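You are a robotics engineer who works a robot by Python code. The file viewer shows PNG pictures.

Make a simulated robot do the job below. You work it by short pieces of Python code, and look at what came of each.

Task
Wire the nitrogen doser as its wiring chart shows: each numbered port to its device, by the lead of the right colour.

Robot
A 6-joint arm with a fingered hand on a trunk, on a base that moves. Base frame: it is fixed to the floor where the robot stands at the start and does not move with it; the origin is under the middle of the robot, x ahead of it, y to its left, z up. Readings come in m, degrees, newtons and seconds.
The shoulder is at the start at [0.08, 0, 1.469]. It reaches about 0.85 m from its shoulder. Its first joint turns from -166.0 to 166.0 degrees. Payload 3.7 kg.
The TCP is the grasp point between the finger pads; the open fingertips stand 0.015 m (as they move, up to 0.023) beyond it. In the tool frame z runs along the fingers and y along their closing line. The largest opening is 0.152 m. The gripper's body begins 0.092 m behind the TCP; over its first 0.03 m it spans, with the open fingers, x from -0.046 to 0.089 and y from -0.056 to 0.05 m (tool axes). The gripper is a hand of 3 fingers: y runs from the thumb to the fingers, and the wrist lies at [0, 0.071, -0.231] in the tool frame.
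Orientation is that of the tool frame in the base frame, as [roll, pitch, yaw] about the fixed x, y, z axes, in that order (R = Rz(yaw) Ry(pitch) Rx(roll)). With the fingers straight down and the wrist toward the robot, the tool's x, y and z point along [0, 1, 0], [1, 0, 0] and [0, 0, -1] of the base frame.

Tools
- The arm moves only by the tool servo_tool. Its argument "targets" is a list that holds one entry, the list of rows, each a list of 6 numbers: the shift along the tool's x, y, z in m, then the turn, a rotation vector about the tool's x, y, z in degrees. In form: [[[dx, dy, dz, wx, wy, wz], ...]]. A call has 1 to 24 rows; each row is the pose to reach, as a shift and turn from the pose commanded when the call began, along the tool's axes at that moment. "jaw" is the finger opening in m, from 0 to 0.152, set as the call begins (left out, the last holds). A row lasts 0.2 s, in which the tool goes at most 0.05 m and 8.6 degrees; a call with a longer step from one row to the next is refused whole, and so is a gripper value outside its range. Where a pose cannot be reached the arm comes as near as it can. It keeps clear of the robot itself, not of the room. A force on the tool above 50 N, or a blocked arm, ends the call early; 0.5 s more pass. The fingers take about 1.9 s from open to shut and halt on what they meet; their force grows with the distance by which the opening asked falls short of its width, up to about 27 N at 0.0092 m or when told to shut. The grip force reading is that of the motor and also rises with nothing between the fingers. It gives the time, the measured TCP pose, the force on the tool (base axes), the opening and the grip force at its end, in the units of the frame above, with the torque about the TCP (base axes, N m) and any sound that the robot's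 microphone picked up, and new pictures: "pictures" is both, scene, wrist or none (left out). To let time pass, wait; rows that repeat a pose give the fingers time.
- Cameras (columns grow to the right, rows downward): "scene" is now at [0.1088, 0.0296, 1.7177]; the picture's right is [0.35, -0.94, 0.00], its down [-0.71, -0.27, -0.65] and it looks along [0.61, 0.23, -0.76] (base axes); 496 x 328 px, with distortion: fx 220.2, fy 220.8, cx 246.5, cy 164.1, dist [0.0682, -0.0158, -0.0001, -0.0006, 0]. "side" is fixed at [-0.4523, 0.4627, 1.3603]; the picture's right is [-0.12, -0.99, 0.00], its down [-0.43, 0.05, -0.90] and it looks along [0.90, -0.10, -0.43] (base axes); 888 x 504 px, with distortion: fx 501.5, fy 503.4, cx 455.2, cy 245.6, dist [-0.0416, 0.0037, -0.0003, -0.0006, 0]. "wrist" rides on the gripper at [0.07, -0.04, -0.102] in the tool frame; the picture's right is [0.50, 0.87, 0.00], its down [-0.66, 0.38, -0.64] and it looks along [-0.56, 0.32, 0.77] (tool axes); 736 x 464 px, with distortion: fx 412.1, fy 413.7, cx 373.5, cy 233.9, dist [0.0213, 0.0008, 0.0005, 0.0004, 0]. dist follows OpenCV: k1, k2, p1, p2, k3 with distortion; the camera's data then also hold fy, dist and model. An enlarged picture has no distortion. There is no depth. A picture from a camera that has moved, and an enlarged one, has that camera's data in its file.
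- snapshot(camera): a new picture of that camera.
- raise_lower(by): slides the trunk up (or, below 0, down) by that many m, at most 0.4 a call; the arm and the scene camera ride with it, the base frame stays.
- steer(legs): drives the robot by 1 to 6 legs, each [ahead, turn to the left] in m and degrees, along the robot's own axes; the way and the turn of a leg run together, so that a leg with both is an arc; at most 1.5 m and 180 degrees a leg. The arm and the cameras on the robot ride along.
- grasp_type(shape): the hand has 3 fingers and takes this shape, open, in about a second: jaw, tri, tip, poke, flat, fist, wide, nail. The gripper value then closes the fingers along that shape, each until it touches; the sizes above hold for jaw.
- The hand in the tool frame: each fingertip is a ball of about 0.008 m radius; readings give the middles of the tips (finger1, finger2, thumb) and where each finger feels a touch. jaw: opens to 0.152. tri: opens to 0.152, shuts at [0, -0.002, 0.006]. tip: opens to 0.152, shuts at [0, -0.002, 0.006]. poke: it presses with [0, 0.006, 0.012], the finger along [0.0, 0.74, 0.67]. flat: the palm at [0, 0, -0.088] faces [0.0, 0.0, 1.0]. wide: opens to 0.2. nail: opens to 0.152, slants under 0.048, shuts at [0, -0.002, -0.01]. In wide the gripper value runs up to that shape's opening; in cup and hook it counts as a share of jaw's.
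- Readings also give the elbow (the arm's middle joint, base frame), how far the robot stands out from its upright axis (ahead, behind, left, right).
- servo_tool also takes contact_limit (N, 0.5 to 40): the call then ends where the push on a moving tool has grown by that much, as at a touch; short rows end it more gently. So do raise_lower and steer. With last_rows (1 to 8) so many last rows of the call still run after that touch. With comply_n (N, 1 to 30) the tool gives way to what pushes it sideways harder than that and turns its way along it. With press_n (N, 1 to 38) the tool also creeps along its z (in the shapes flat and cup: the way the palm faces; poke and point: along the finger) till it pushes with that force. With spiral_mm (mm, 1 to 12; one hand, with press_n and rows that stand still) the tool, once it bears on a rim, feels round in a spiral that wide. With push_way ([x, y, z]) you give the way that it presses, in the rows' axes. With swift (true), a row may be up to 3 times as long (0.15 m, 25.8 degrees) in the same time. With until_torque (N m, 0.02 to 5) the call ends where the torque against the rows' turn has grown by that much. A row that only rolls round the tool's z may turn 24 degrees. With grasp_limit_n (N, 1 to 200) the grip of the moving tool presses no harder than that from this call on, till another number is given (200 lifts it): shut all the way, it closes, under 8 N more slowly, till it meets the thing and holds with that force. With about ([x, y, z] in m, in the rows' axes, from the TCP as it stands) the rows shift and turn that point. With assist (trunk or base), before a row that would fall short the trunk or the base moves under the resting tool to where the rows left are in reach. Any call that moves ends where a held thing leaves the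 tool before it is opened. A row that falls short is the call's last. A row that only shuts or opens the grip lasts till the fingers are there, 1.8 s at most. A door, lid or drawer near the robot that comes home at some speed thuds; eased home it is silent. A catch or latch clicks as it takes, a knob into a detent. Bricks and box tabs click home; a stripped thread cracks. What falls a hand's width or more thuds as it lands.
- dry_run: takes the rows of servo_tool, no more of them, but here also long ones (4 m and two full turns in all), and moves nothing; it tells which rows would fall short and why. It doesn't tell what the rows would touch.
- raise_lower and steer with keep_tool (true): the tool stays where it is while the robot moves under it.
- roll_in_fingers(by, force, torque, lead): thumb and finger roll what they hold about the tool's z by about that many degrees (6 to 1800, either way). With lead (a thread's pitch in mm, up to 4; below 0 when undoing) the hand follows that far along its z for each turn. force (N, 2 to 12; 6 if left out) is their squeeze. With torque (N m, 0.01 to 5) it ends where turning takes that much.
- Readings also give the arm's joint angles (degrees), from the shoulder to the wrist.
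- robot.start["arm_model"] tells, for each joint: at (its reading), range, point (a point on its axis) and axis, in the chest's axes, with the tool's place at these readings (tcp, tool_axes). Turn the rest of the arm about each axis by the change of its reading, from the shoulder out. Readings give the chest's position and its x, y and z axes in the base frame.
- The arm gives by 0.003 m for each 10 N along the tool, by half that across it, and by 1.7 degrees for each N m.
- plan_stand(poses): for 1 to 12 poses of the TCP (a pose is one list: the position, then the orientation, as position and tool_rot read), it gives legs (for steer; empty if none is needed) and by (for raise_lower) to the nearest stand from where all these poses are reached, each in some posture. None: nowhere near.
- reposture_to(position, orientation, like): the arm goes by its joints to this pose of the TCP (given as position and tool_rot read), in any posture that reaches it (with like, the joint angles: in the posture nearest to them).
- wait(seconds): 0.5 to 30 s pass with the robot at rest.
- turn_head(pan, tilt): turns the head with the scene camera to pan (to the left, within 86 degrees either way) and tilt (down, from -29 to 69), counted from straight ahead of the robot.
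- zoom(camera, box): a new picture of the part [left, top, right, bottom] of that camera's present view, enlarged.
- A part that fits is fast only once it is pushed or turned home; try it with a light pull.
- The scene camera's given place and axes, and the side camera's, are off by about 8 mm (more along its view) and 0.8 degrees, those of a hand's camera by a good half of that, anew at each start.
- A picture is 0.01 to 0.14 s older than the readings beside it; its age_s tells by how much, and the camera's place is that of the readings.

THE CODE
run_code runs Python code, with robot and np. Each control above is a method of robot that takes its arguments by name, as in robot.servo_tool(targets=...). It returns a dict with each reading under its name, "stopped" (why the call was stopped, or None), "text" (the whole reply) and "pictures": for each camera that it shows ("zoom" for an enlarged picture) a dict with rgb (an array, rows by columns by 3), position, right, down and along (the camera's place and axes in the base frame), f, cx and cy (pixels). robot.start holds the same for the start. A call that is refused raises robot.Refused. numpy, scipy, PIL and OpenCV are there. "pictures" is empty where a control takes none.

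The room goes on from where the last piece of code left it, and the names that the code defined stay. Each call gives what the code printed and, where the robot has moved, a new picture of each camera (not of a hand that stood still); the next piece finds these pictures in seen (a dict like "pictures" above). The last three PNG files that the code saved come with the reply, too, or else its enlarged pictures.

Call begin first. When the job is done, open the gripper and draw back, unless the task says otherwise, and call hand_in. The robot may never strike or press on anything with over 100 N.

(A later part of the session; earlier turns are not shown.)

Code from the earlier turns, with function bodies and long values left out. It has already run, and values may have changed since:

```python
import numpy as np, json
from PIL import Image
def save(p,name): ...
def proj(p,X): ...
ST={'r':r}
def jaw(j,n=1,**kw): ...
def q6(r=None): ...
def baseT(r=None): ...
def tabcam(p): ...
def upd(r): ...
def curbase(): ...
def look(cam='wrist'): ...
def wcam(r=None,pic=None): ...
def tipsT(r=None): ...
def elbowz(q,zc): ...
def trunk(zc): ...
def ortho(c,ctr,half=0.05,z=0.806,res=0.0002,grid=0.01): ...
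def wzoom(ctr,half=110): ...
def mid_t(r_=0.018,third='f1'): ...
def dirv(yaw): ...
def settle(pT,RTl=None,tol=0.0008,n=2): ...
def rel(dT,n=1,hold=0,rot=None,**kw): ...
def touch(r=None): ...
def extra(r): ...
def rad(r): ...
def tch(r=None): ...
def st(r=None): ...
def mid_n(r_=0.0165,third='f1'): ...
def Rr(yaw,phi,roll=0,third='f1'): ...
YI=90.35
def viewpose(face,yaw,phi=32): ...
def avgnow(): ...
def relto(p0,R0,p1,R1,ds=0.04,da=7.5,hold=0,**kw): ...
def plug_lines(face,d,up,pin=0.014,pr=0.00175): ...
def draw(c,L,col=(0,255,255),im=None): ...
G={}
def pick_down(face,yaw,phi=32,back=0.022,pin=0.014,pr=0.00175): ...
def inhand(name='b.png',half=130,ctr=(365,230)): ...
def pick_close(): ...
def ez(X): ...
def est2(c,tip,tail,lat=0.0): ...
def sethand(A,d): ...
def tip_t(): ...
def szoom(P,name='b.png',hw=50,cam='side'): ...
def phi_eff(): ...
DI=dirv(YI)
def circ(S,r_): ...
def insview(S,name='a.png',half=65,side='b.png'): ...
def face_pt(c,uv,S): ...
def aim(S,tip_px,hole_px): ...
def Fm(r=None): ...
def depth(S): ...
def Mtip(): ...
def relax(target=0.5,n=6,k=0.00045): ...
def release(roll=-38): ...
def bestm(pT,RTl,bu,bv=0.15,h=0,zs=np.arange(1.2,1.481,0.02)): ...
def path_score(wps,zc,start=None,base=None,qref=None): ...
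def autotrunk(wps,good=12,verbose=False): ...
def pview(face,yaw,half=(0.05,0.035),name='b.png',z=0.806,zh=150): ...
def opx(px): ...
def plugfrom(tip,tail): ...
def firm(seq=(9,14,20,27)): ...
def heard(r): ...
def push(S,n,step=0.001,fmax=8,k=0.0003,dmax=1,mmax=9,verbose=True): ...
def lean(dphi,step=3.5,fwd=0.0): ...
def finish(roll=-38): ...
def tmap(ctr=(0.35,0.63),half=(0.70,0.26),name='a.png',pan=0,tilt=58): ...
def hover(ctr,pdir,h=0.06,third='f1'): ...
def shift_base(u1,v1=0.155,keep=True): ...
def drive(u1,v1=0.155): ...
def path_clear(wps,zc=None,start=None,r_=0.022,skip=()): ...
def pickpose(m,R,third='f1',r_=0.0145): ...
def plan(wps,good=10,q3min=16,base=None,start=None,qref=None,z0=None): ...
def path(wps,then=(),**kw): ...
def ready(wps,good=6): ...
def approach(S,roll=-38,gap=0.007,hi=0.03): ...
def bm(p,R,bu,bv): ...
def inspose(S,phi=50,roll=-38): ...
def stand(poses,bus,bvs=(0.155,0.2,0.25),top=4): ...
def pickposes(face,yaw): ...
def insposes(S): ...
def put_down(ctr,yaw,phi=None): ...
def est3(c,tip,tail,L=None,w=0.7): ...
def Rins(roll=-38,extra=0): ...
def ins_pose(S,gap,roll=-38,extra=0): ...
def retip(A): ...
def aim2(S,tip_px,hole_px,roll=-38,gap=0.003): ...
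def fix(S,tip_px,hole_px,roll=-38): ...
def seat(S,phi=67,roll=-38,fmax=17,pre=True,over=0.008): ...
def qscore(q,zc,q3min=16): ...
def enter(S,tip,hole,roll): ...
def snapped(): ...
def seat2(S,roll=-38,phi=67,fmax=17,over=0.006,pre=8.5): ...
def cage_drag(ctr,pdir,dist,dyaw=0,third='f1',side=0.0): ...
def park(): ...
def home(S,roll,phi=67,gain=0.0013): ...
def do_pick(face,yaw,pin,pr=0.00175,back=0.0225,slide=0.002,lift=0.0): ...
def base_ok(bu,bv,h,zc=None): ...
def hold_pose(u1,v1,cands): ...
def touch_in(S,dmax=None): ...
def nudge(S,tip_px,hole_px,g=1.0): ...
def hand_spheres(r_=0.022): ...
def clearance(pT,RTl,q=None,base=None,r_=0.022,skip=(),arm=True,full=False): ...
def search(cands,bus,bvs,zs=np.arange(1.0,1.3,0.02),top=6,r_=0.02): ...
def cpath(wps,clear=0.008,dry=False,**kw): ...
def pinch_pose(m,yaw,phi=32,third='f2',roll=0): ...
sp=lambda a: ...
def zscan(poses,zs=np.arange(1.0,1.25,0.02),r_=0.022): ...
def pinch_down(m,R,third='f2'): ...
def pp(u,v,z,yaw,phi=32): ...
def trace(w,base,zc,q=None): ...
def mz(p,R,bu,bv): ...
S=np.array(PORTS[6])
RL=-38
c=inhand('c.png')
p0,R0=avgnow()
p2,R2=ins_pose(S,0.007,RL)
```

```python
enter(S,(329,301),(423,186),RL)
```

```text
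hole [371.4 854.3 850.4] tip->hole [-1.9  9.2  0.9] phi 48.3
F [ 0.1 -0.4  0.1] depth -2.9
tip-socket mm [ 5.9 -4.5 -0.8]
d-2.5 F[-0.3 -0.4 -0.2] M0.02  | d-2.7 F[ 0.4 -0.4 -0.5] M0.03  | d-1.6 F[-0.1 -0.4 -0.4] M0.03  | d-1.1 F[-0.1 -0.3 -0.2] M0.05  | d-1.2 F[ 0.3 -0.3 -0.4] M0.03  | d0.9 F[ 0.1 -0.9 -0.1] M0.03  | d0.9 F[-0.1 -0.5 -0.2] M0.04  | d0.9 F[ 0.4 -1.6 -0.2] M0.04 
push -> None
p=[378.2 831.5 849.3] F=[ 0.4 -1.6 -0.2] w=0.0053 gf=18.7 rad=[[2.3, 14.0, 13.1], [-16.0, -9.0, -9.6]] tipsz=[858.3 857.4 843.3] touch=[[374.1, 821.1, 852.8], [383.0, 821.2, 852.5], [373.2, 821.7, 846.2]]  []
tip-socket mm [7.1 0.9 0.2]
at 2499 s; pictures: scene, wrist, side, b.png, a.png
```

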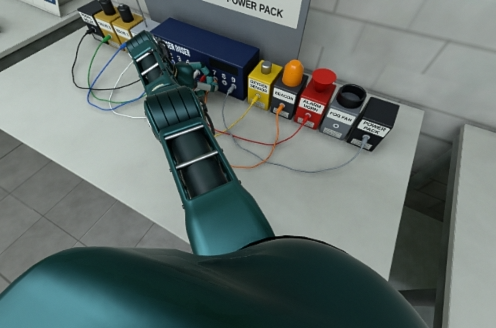

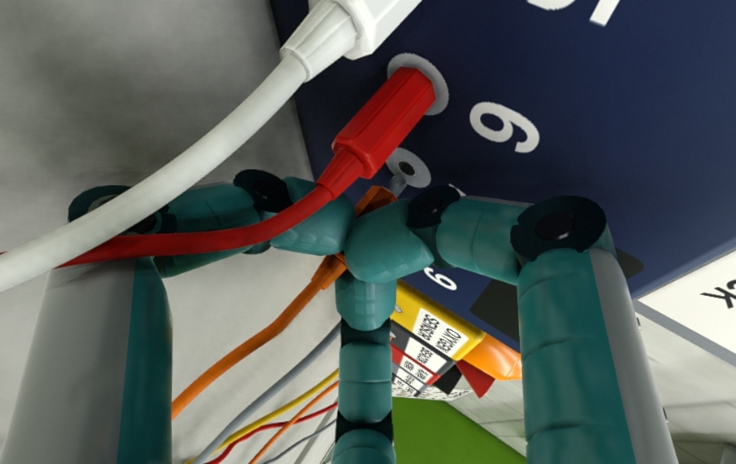

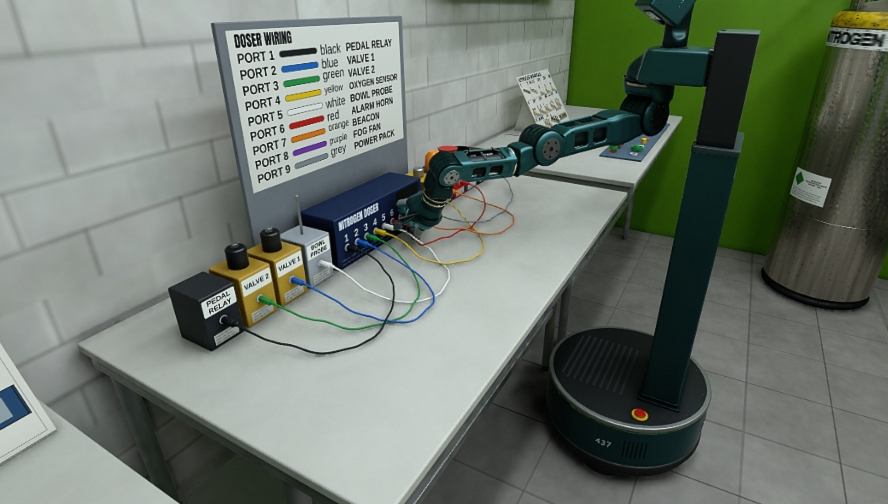

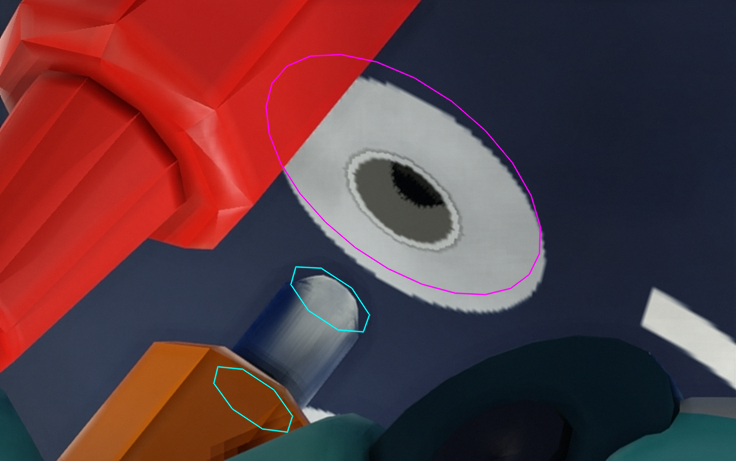

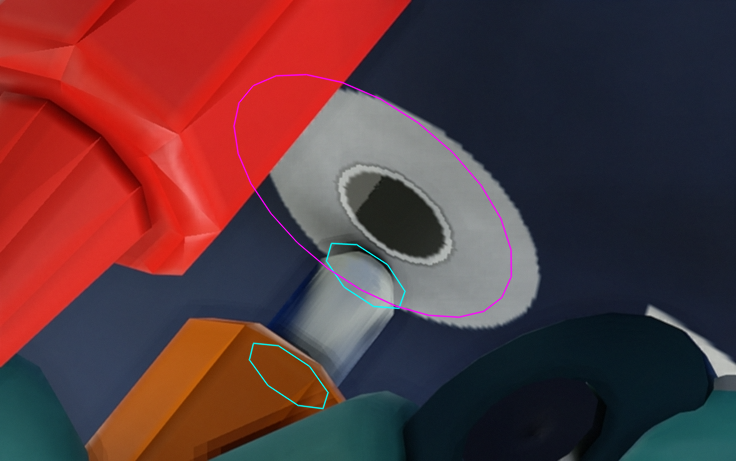

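```python
print(q6(), curbase()[0]); print([l for l in ST['r']['text'].split('\n') if 'reach' in l or 'short' in l])
r=rel([0,-0.012,0],n=3,hold=1); st(); print(q6()); print([l for l in r['text'].split('\n') if 'reach' in l or 'short' in l])
R1=Rins(RL); pI=S-R1@tip_t()+0.012*DI
for bu,bv in [(0.817,0.262),(0.78,0.28),(0.75,0.29),(0.72,0.29)]:
    print(bu,bv,mz(pI,R1,bu,bv),mz(*inspose(S,68,RL),bu,bv))
```

```text
[-56.5  76.1  16.  -19.6 -80.4  95.3] [0.8165 0.2629 1.0974]
[]
p=[378.5 819.4 847.8] F=[-0.5  0.1 -0.8] w=0.0053 gf=18.9 rad=[[2.3, 14.0, 13.1], [-16.0, -9.0, -9.6]] tipsz=[856.8 855.9 841.8] touch=[[374.1, 809.5, 851.1], [383.1, 808.8, 852.0], [372.8, 808.8, 845.0]]  []
[-57.4  69.3  31.5 -19.5 -88.9  93.2]
[]
0.817 0.262  -99@0.00   30@1.18
0.78 0.28   25@1.14   38@1.24
0.75 0.29   30@1.22   41@1.28
0.72 0.29   32@1.26   45@1.30
at 2500 s; pictures: scene, wrist, side
```

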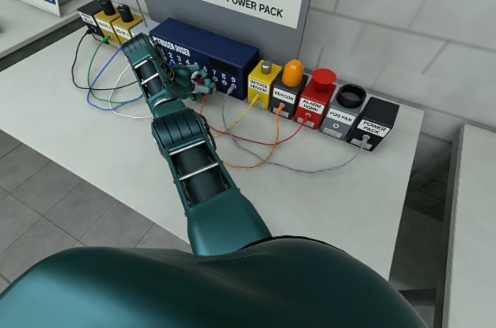

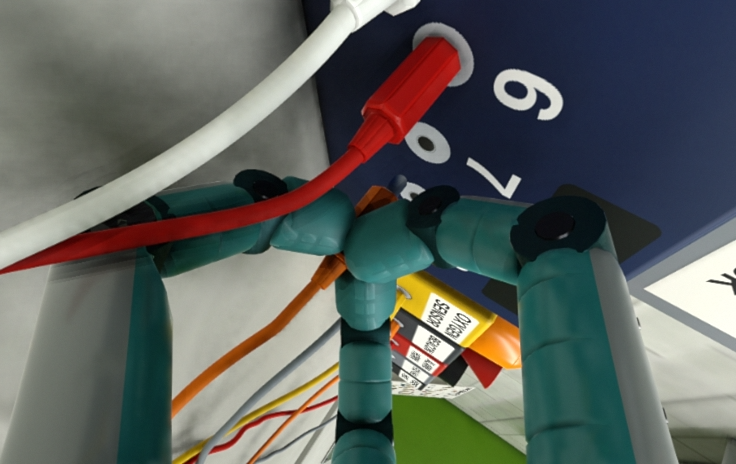

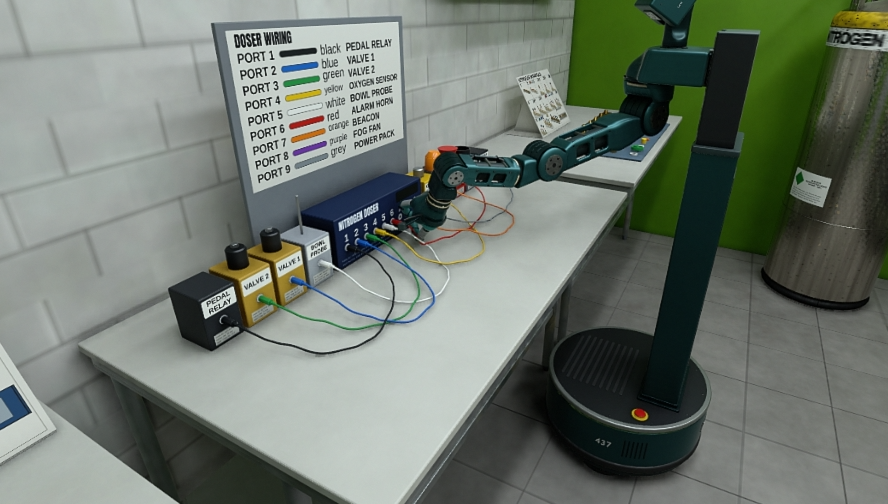

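```python
r=rel([0,-0.015,0.004],n=3,hold=1)
print(round(base_ok(0.817,0.262,50),1),round(base_ok(0.786,0.288,50),1))
r=upd(robot.steer(legs=[[0,50],[0.04,0]],keep_tool=True)); st(); print(q6(),baseT())
c=inhand('c.png')
```

```text
12.0 0.4
p=[380.1 804.  852.4] F=[0.7 0.  0. ] w=0.0052 gf=19.4 rad=[[2.3, 14.0, 13.1], [-16.0, -9.0, -9.6]] tipsz=[861.4 860.5 846.4] touch=[[377.2, 793.6, 855.7], [385.5, 793.6, 856.2], [374.6, 794.2, 849.7]]  []
[  -3.4   49.4   76.8  -20.2 -111.8   80.5] (np.float64(0.7897111894695085), np.float64(0.28875947989053824), np.float64(49.3))
at 2510 s; pictures: scene, wrist, side, c.png
```

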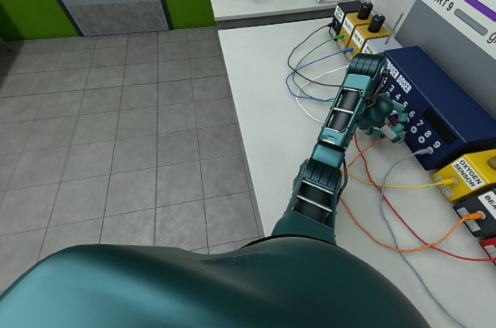

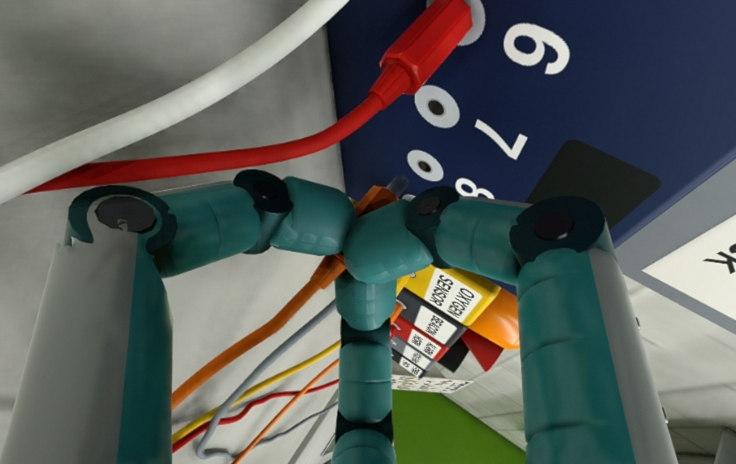

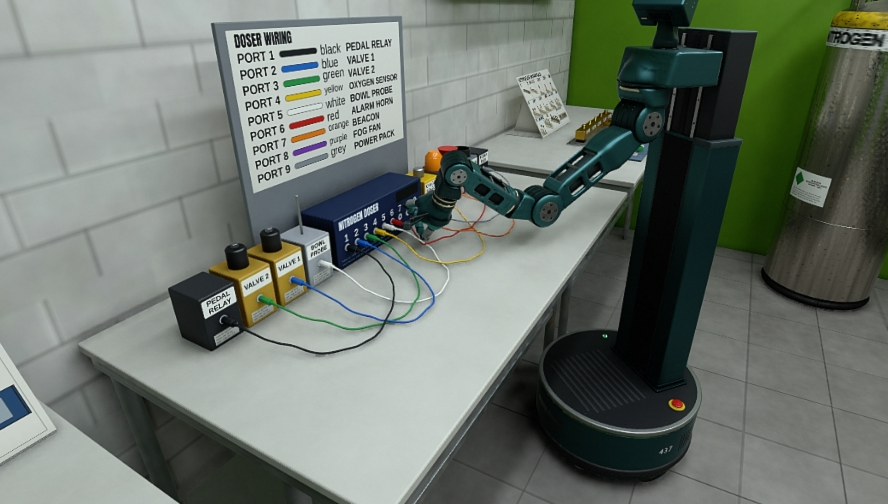

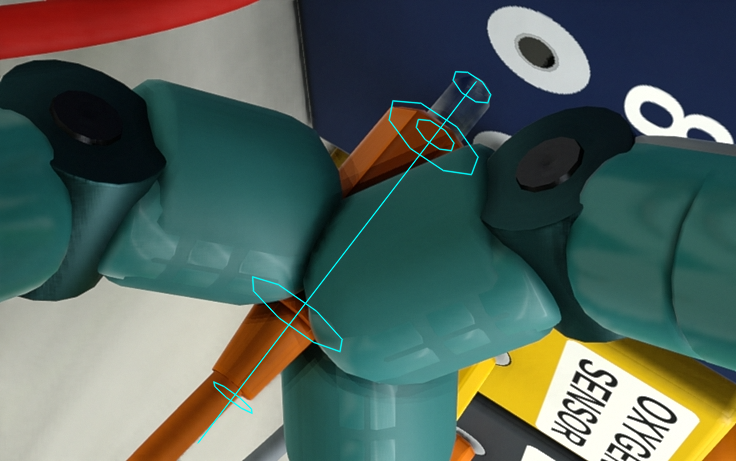

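```python
A,d=est3(c,(477,81),(232,385))
p2,R2=ins_pose(S,0.007,RL)
ready([(p2,R2),(p2+0.02*DI,R2),(p2+0.02*DI,Rr(YI,68,RL))],good=25); look(); print(q6(),curbase()[0])
p0,R0=avgnow(); relto(p0,R0,p2,R2,hold=1,contact_limit=4); st(); insview(S,side=None)
```

```text
len0 47.9 skew -1.2 tip [16.3 -0.3 18. ] tail [-15.7   0.4 -16.9] phi 47.5
[ -3.4  41.2  61.4 -18.7 -89.5  88.5] [0.7881 0.2873 1.2392]
p=[367.4 823.5 850.3] F=[-0.4 -0.1 -0.1] w=0.0052 gf=18.4 rad=[[2.3, 14.0, 13.1], [-16.0, -9.0, -9.6]] tipsz=[859.6 858.8 844.6] touch=[[364.2, 812.4, 852.3], [372.5, 813.9, 854.7], [361.7, 812.9, 847.8]]  []
tip-socket mm [-2.4 -6.4  0.1]
at 2515 s; pictures: scene, wrist, side, a.png
```

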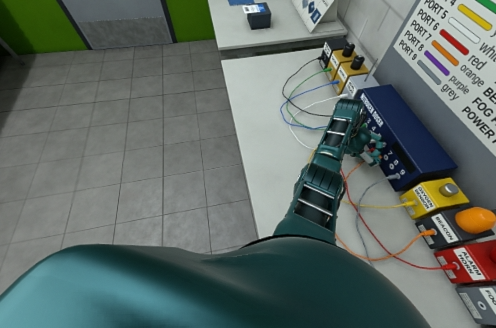

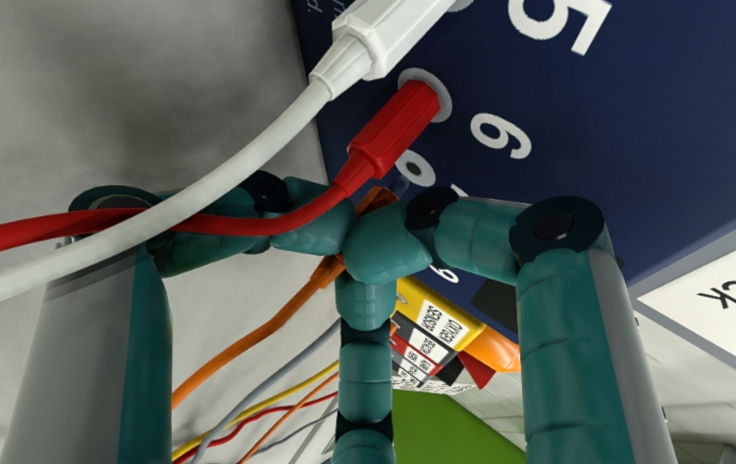

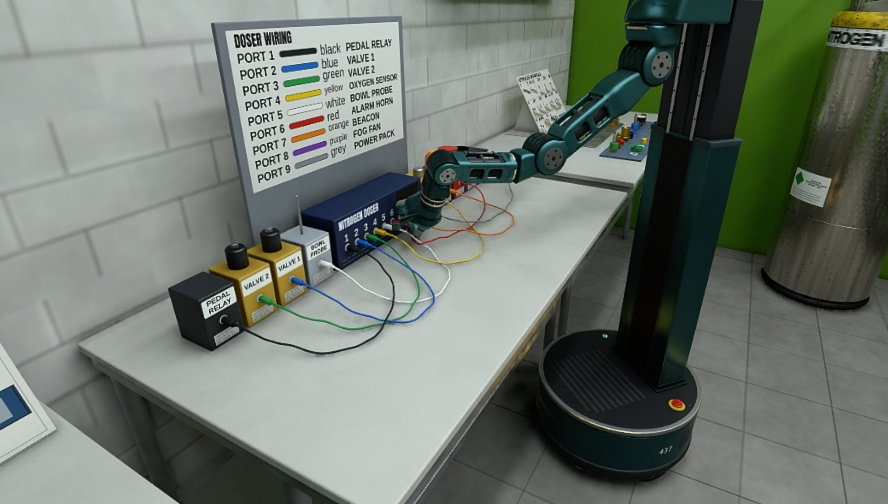

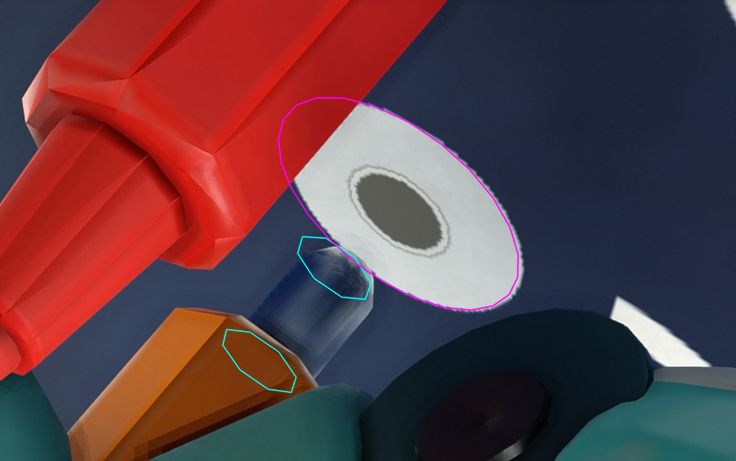

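```python
enter(S,(353,259),(399,211),RL)
```

```text
hole [370.4 854.3 849.8] tip->hole [ 3.3  6.5 -0.6] phi 45.6
F [ 0.7 -2.  -3.1] depth 1.6
tip-socket mm [ 1.9  1.3 -0.6]
d1.9 F[ 1.  -3.2 -3.6] M0.03  | d2.2 F[ 0.9 -3.9 -3.7] M0.08  | d1.9 F[ 0.4 -4.2 -2.7] M0.06  | d2.5 F[ 1.1 -5.7 -2.3] M0.07 
push -> force
p=[373.3 832.7 848.7] F=[ 1.1 -5.7 -2.3] w=0.0002 gf=27.2 rad=[[11.7, 14.3, 12.6], [-24.5, -7.4, -8.9]] tipsz=[855.3 856.4 843.4] touch=[[373.8, 808.0, 849.4], [378.3, 823.4, 854.4], [367.4, 823.3, 846.6]]  []
tip-socket mm [ 2.9  2.4 -1.3]
at 2524 s; pictures: scene, wrist, side, b.png, a.png
```

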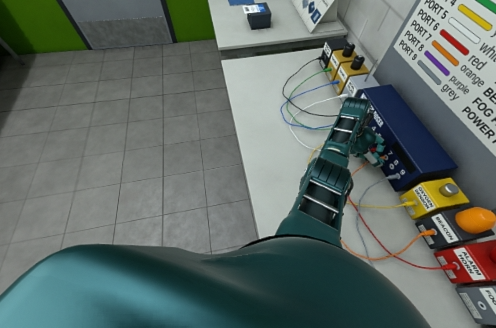

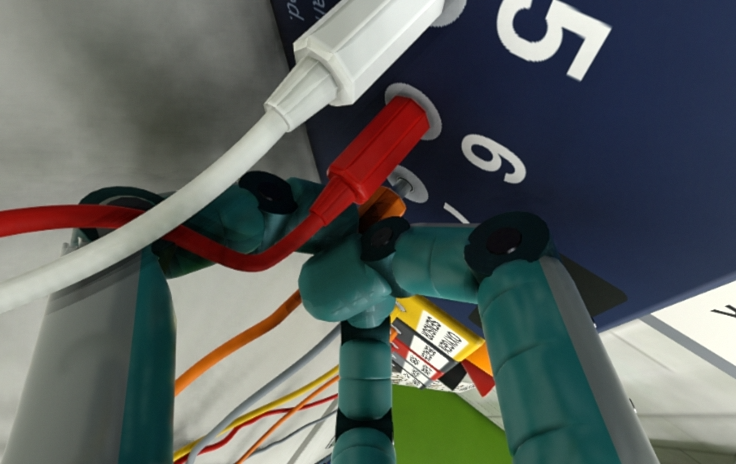

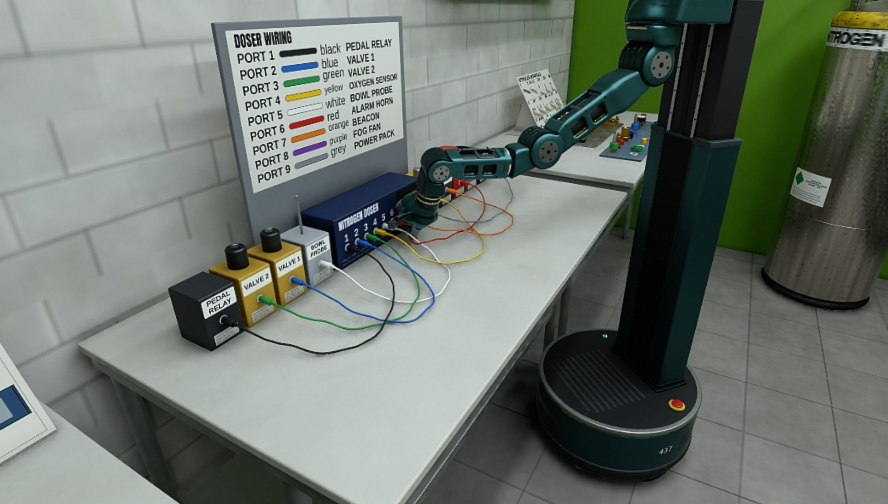

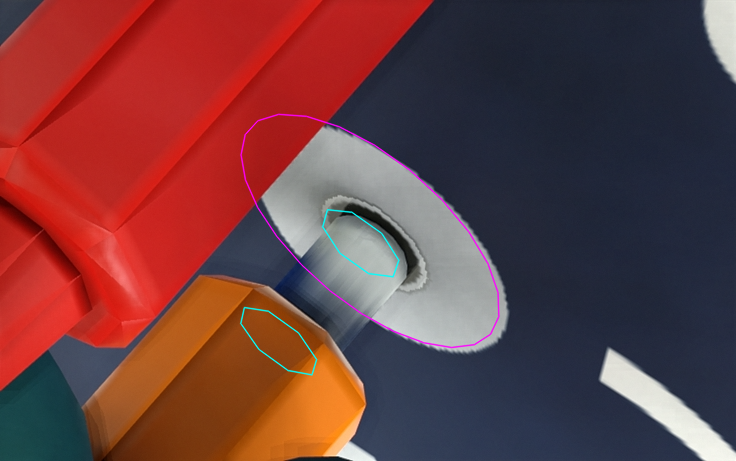

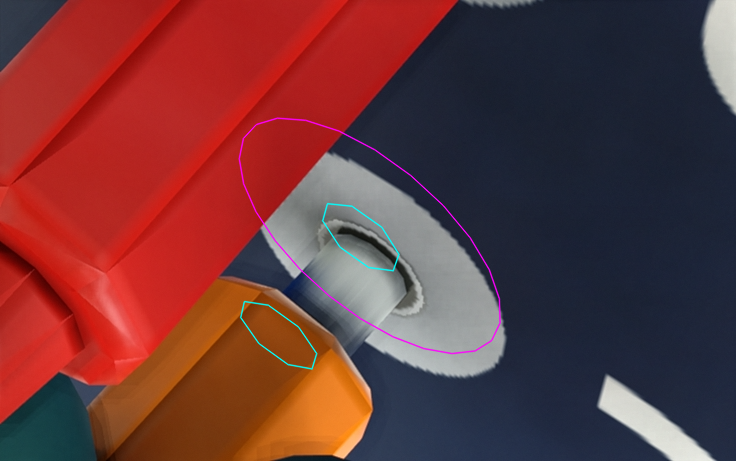

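```python
r=upd(robot.wait(seconds=0.6)); st(); look()
H=G['H']; zp=wzoom((375,225),110); cz=wcam(pic=zp)
Hh=face_pt(G['cz'],(371,267),S); print(Hh)
p,R=avgnow(); up=R@G['up_t']
Image.fromarray(draw(cz,plug_lines(Hh-0.007*DI,DI,up,0.009,0.00275))).save('a.png')
cs=szoom(S,'b.png',hw=50)
r=upd(robot.turn_head(pan=-12,tilt=38)); c0=tabcam(r['pictures']['scene']); uv=proj(c0,S)[0]
z=robot.zoom(camera='scene',box=[float(uv[0]-40),float(uv[1]-27),float(uv[0]+40),float(uv[1]+27)])['pictures']['zoom']; Image.fromarray(z['rgb']).save('c.png')
```

```text
p=[373.3 832.7 848.7] F=[ 0.7 -5.7 -2. ] w=0.0002 gf=26.8 rad=[[11.7, 14.3, 12.6], [-24.5, -7.4, -8.9]] tipsz=[855.3 856.4 843.4] touch=[[373.7, 807.3, 850.9], [378.2, 823.1, 854.0], [367.9, 823.0, 847.3]]  []
[0.3728 0.8543 0.8499]
at 2526 s; pictures: scene, wrist, side, a.png, b.png, c.png
```

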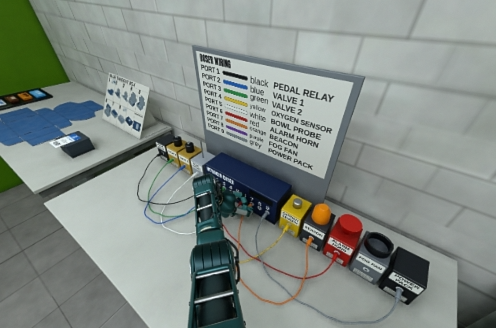

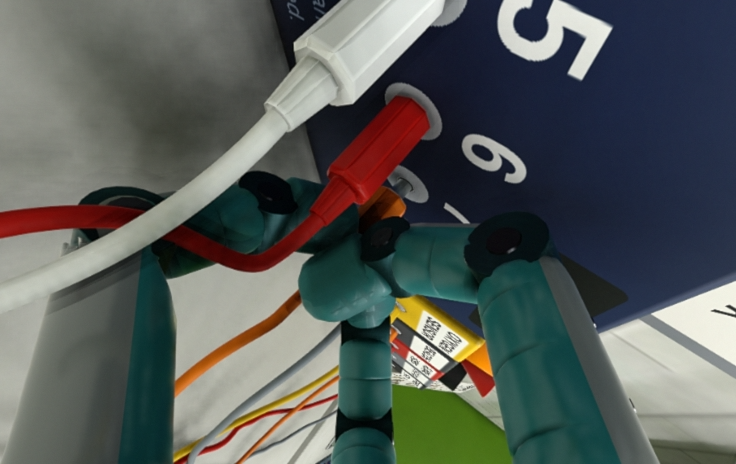

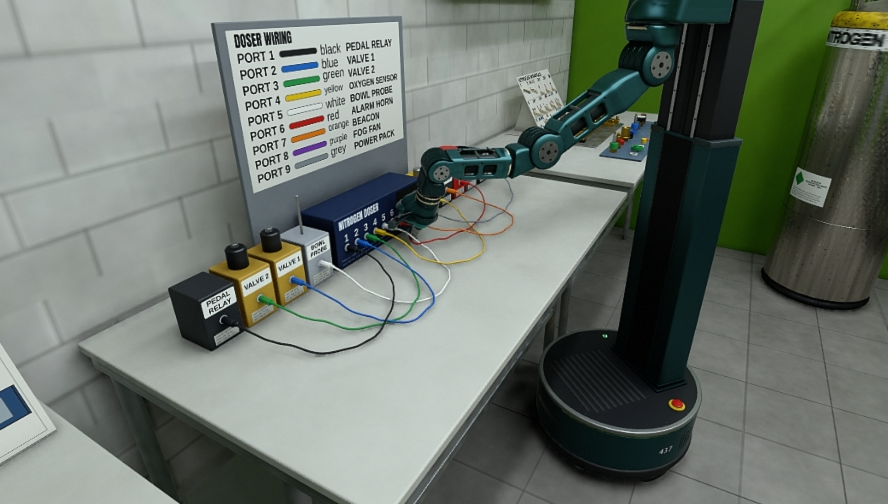

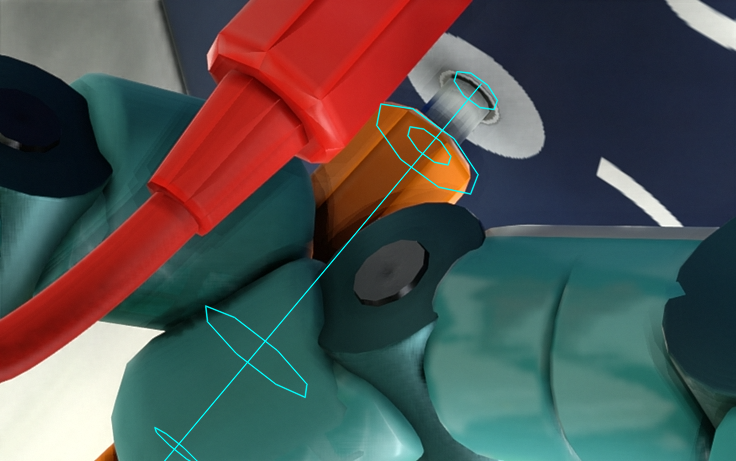

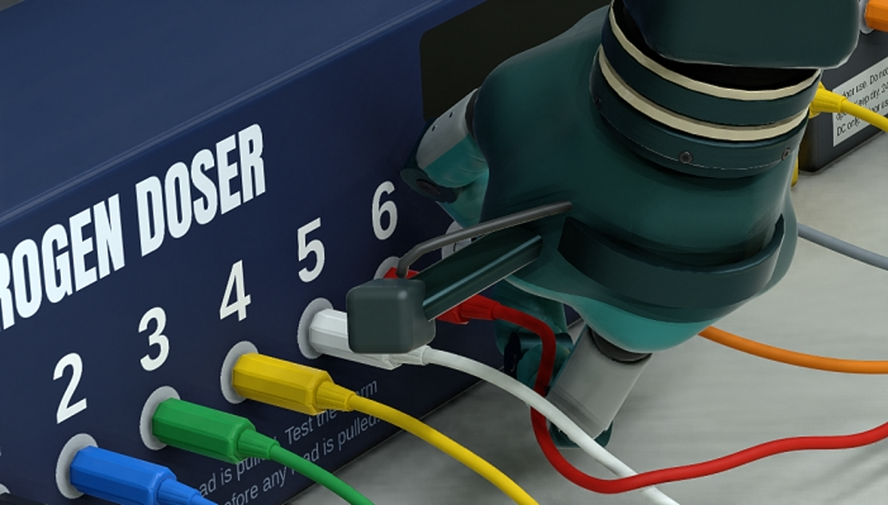

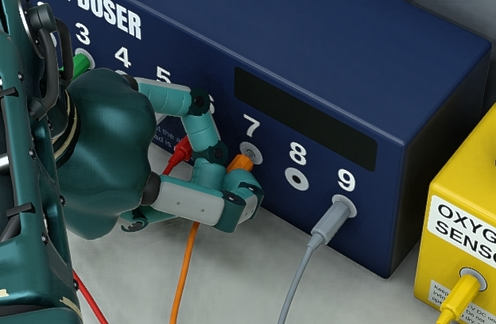

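```python
res=push(S,8,fmax=9.5,mmax=0.2,k=0.00005,dmax=0.011); st()
zp=wzoom(proj(wcam(look()),S)[0],90); save(zp,'a.png')
```

```text
d5.4 F[ 0.7 -5.9 -1.6] M0.02  | d5.7 F[ 1.7 -7.1 -2.2] M0.05  | d4.8 F[ 0.8 -8.6 -1.3] M0.06  | d4.9 F[ 1.2 -8.9 -1.3] M0.06  | d5.3 F[  1.2 -11.   -1.5] M0.08 
push -> force
p=[372.6 835.5 847.2] F=[  1.2 -11.   -1.5] w=0.0002 gf=26.6 rad=[[12.9, 14.3, 10.8], [-25.1, -7.4, -9.8]] tipsz=[854.6 854.9 843.7] touch=[[372.8, 810.8, 848.7], [377.4, 825.6, 852.3], [366.9, 826.3, 844.8]]  []
at 2531 s; pictures: scene, wrist, side, a.png
```

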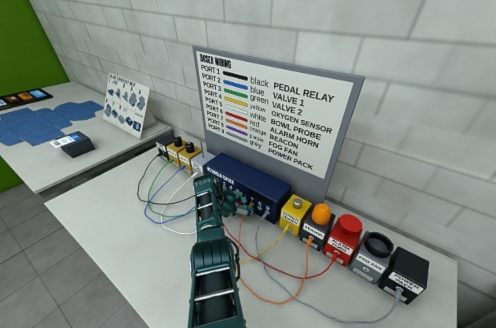

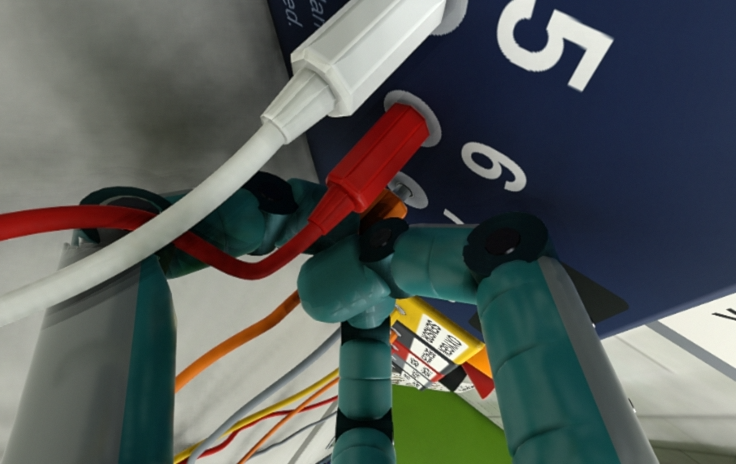

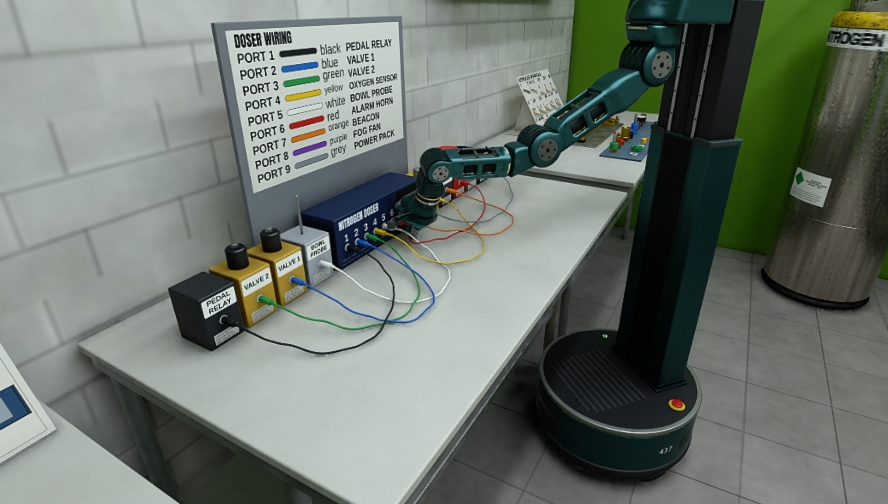

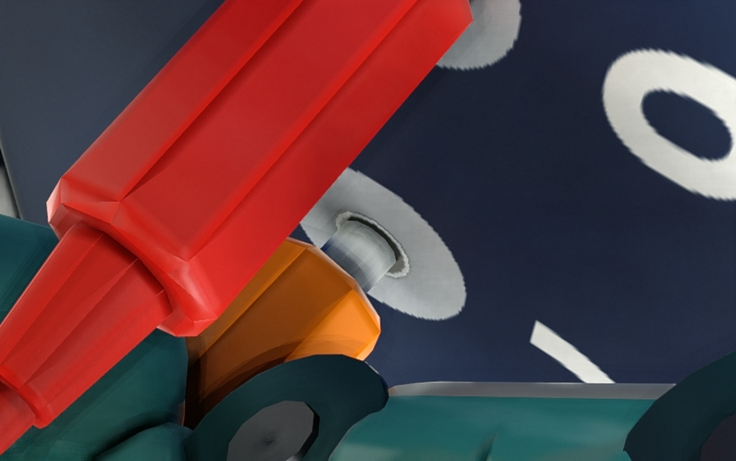

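```python
r=rel(-0.0008*DI,hold=3); st()
for i in range(3):
    r=rel([-0.0003,0,0.001],hold=3); print(f"d{depth(S)*1000:.1f}",Fm().round(1),Mtip().round(2),heard(r))
st(); zp=wzoom(proj(wcam(look()),S)[0],90); save(zp,'a.png')
```

```text
p=[372.6 835.5 847.1] F=[ 1.4 -9.3 -0.8] w=0.0002 gf=27.2 rad=[[12.9, 14.3, 10.8], [-25.1, -7.4, -9.8]] tipsz=[854.5 854.8 843.6] touch=[[372.9, 811.5, 848.9], [377.6, 825.9, 852.1], [368.1, 826.9, 845.1]]  []
d5.3 [ 0.9 -9.4 -2.3] [ 0.01 -0.04  0.04] []
d5.2 [ 0.7 -9.  -3.2] [ 0.04 -0.    0.07] []
d5.4 [ 1.7 -7.8 -3.8] [0.07 0.02 0.02] []
p=[372.1 835.6 848.4] F=[ 1.7 -7.8 -3.8] w=0.0002 gf=26.5 rad=[[11.2, 14.3, 12.0], [-25.0, -7.4, -9.4]] tipsz=[855.8 856.1 843.8] touch=[[372.5, 811.0, 850.1], [376.6, 825.4, 853.5], [366.9, 826.9, 846.2]]  []
at 2535 s; pictures: scene, wrist, side, a.png
```

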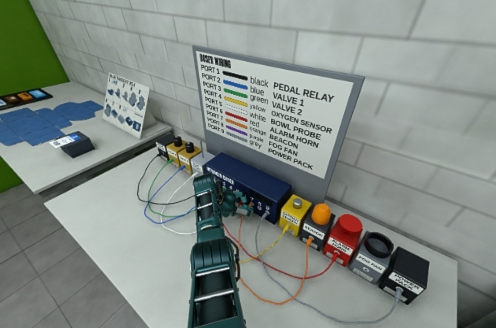

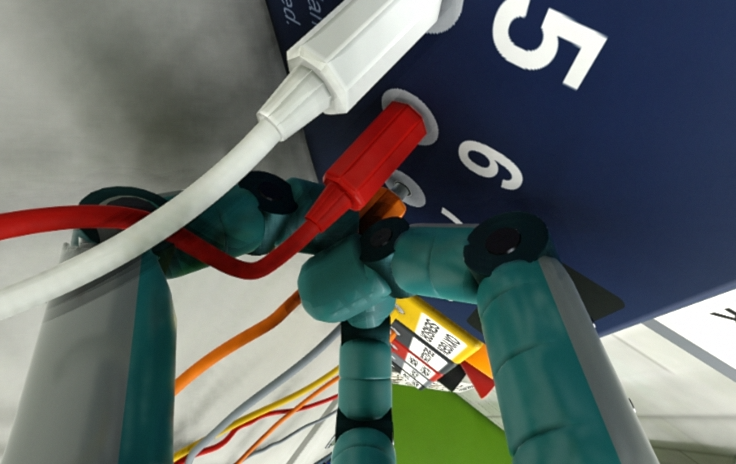

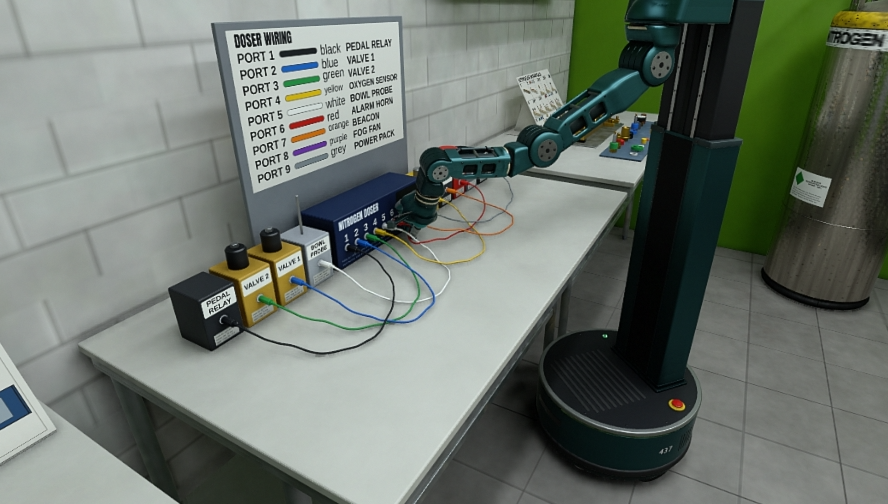

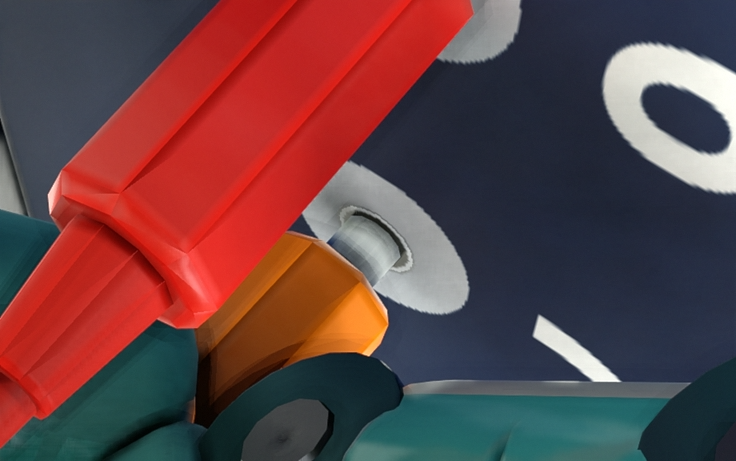

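```python
r=rel([0.0002,-0.0012,-0.002],hold=3); st()
r=jaw(0.008,n=5); st()
zp=wzoom((365,230),130); cz=wcam(pic=zp); p,R=avgnow(); Hh=face_pt(cz,(0,0),S)
Image.fromarray(draw(cz,plug_lines(np.array([0.3728,0.8543,0.8499])-0.005*DI,DI,R@G['up_t'],0.009,0.00275))).save('a.png')
```

```text
p=[372.  835.6 848.2] F=[ 1.8 -8.2 -2.8] w=0.0002 gf=26.9 rad=[[11.2, 14.3, 11.0], [-25.0, -7.4, -8.8]] tipsz=[855.6 855.9 844.1] touch=[[371.9, 811.7, 849.7], [376.9, 826.3, 853.4], [366.4, 826.4, 846.4]]  []
p=[370.7 833.7 848. ] F=[ 1.1 -4.5  0. ] w=0.01 gf=5.3 rad=[[9.7, 14.5, 13.0], [-12.8, -8.9, -10.6]] tipsz=[860.8 856.3 843.3] touch=[[366.7, 832.0, 851.8], [376.0, 823.3, 852.6], [366.7, 823.1, 845.2]]  []
at 2539 s; pictures: scene, wrist, side, a.png
```

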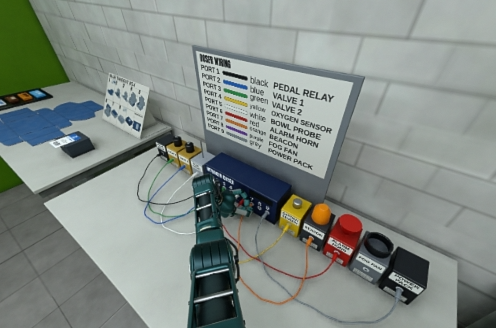

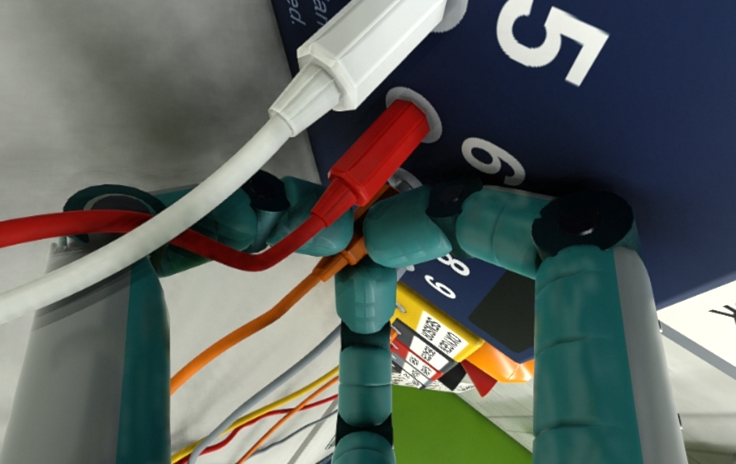

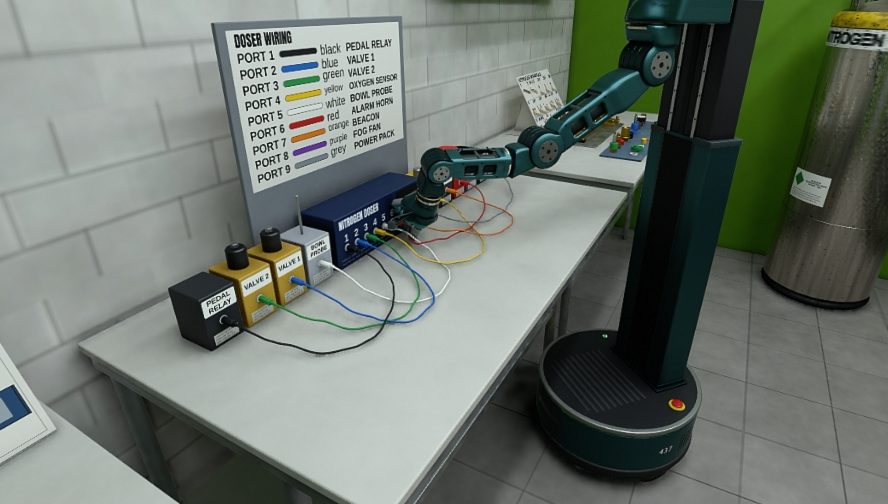

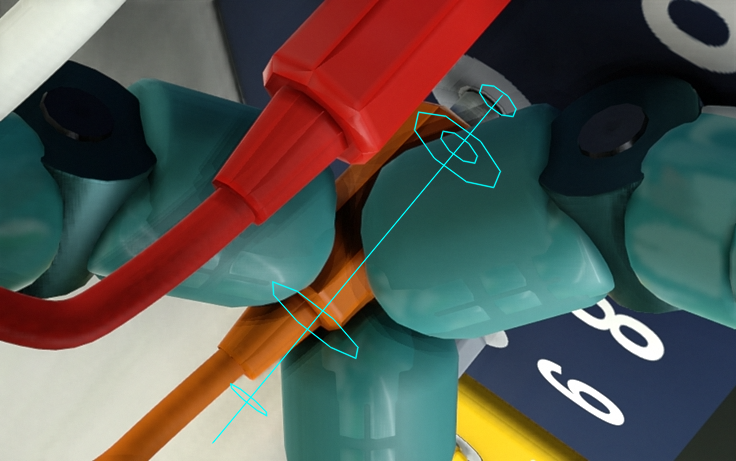

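```python
print(Mtip())
p,R=avgnow(); Hh=face_pt(cz,(473,100),S); print(Hh)
G['back']=0.0255; sethand(R.T@(Hh+0.0035*DI-p),R.T@DI); print(phi_eff(),depth(S))
for i in range(6):
    lean(2.6,step=2.7)
    if -Fm()@DI<2.5: r=rel(0.0007*DI,hold=3); print('  fwd',Fm().round(1))
st(); c=inhand('a.png')
```

```text
[0.0569 0.0054 0.075 ]
[0.3703 0.8543 0.8483]
45.59838566439455 0.0035000000000000556
lean F[-0.2 -5.8 -0. ]  phi 48.2
lean F[-0.2 -5.3 -0.6]  phi 50.8
lean F[ 0.8 -4.7 -1. ]  phi 53.4
lean F[ 0.7 -3.9 -0.7]  phi 56.0
lean F[ 0.6 -3.3 -0.6]  phi 58.6
lean F[ 0.2 -3.3 -1. ]  phi 61.2
p=[370.3 837.4 850.8] F=[ 0.2 -3.3 -1. ] w=0.009 gf=3.9 rad=[[8.0, 14.5, 14.1], [-12.1, -8.9, -10.2]] tipsz=[860.7 856.7 842.1] touch=[None, [377.3, 827.4, 851.7], [368.5, 828.5, 845.5]]  []
at 2545 s; pictures: scene, wrist, side, a.png
```

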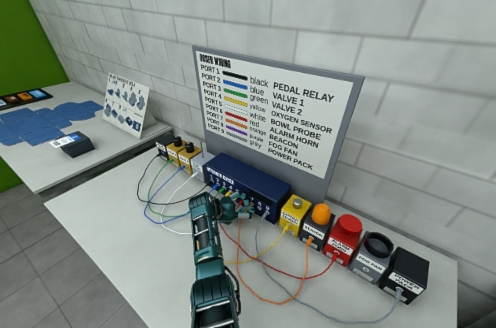

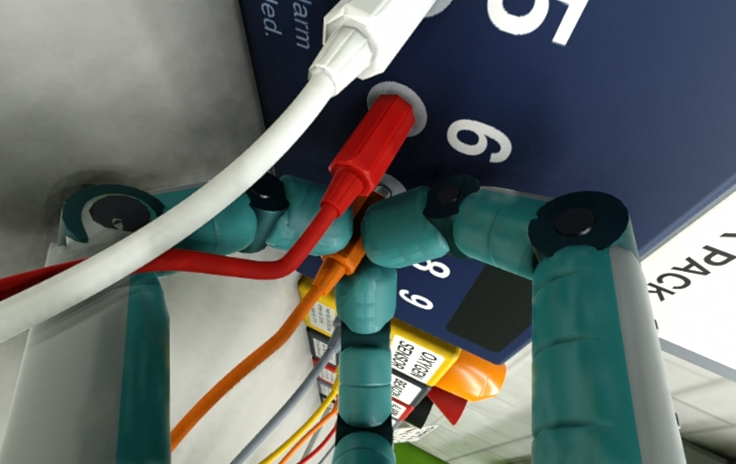

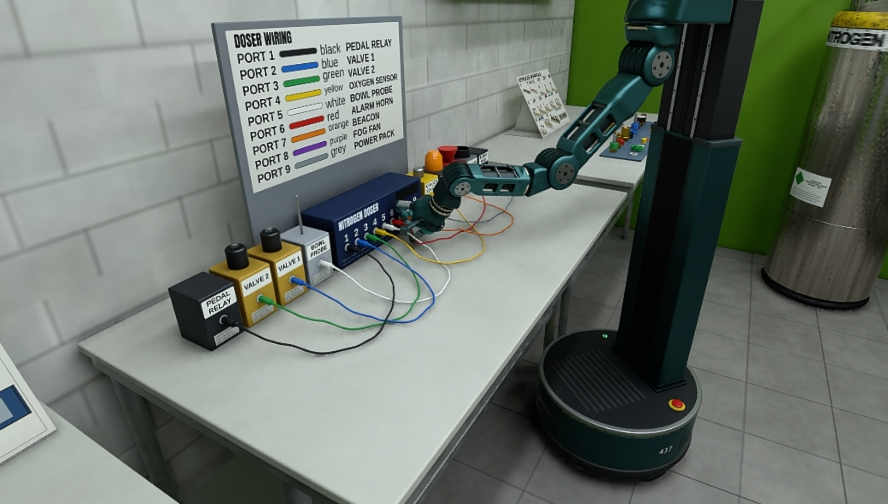

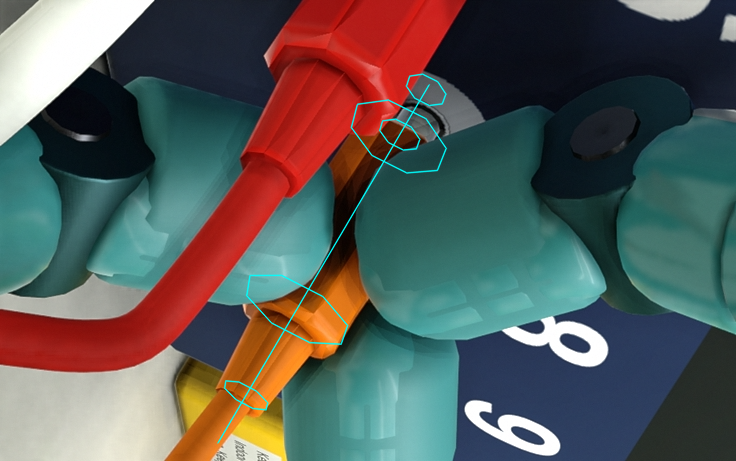

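```python
r=jaw(0.004,n=5); st()
res=push(S,12,fmax=9.5,mmax=0.2,k=0.00012,dmax=0.012); st(); c=inhand('a.png')
```

```text
p=[370.3 837.2 850.6] F=[ 0.2 -3.1 -0.8] w=0.0078 gf=11.8 rad=[[6.7, 14.5, 12.5], [-13.2, -8.9, -9.0]] tipsz=[860.8 856.5 842.9] touch=[[368.4, 831.9, 852.9], [377.9, 829.7, 851.4], [368.1, 830.2, 845.1]]  []
d7.3 F[ 0.9 -4.3 -1.5] M0.04  | d7.4 F[ 0.2 -5.2  0. ] M0.05  | d7.6 F[ 0.4 -7.4 -0.2] M0.03  | d8.8 F[ 1.1 -9.4 -0.5] M0.01  | d8.5 F[  0.5 -10.2  -0.3] M0.02 
push -> force
p=[370.1 838.4 850.2] F=[  0.5 -10.2  -0.3] w=0.0081 gf=12.9 rad=[[6.7, 14.5, 12.4], [-13.3, -8.9, -10.1]] tipsz=[860.1 856.1 843.1] touch=[[367.9, 834.0, 853.2], [376.5, 831.5, 851.6], [367.9, 830.9, 844.5]]  []
at 2553 s; pictures: scene, wrist, side, a.png
```

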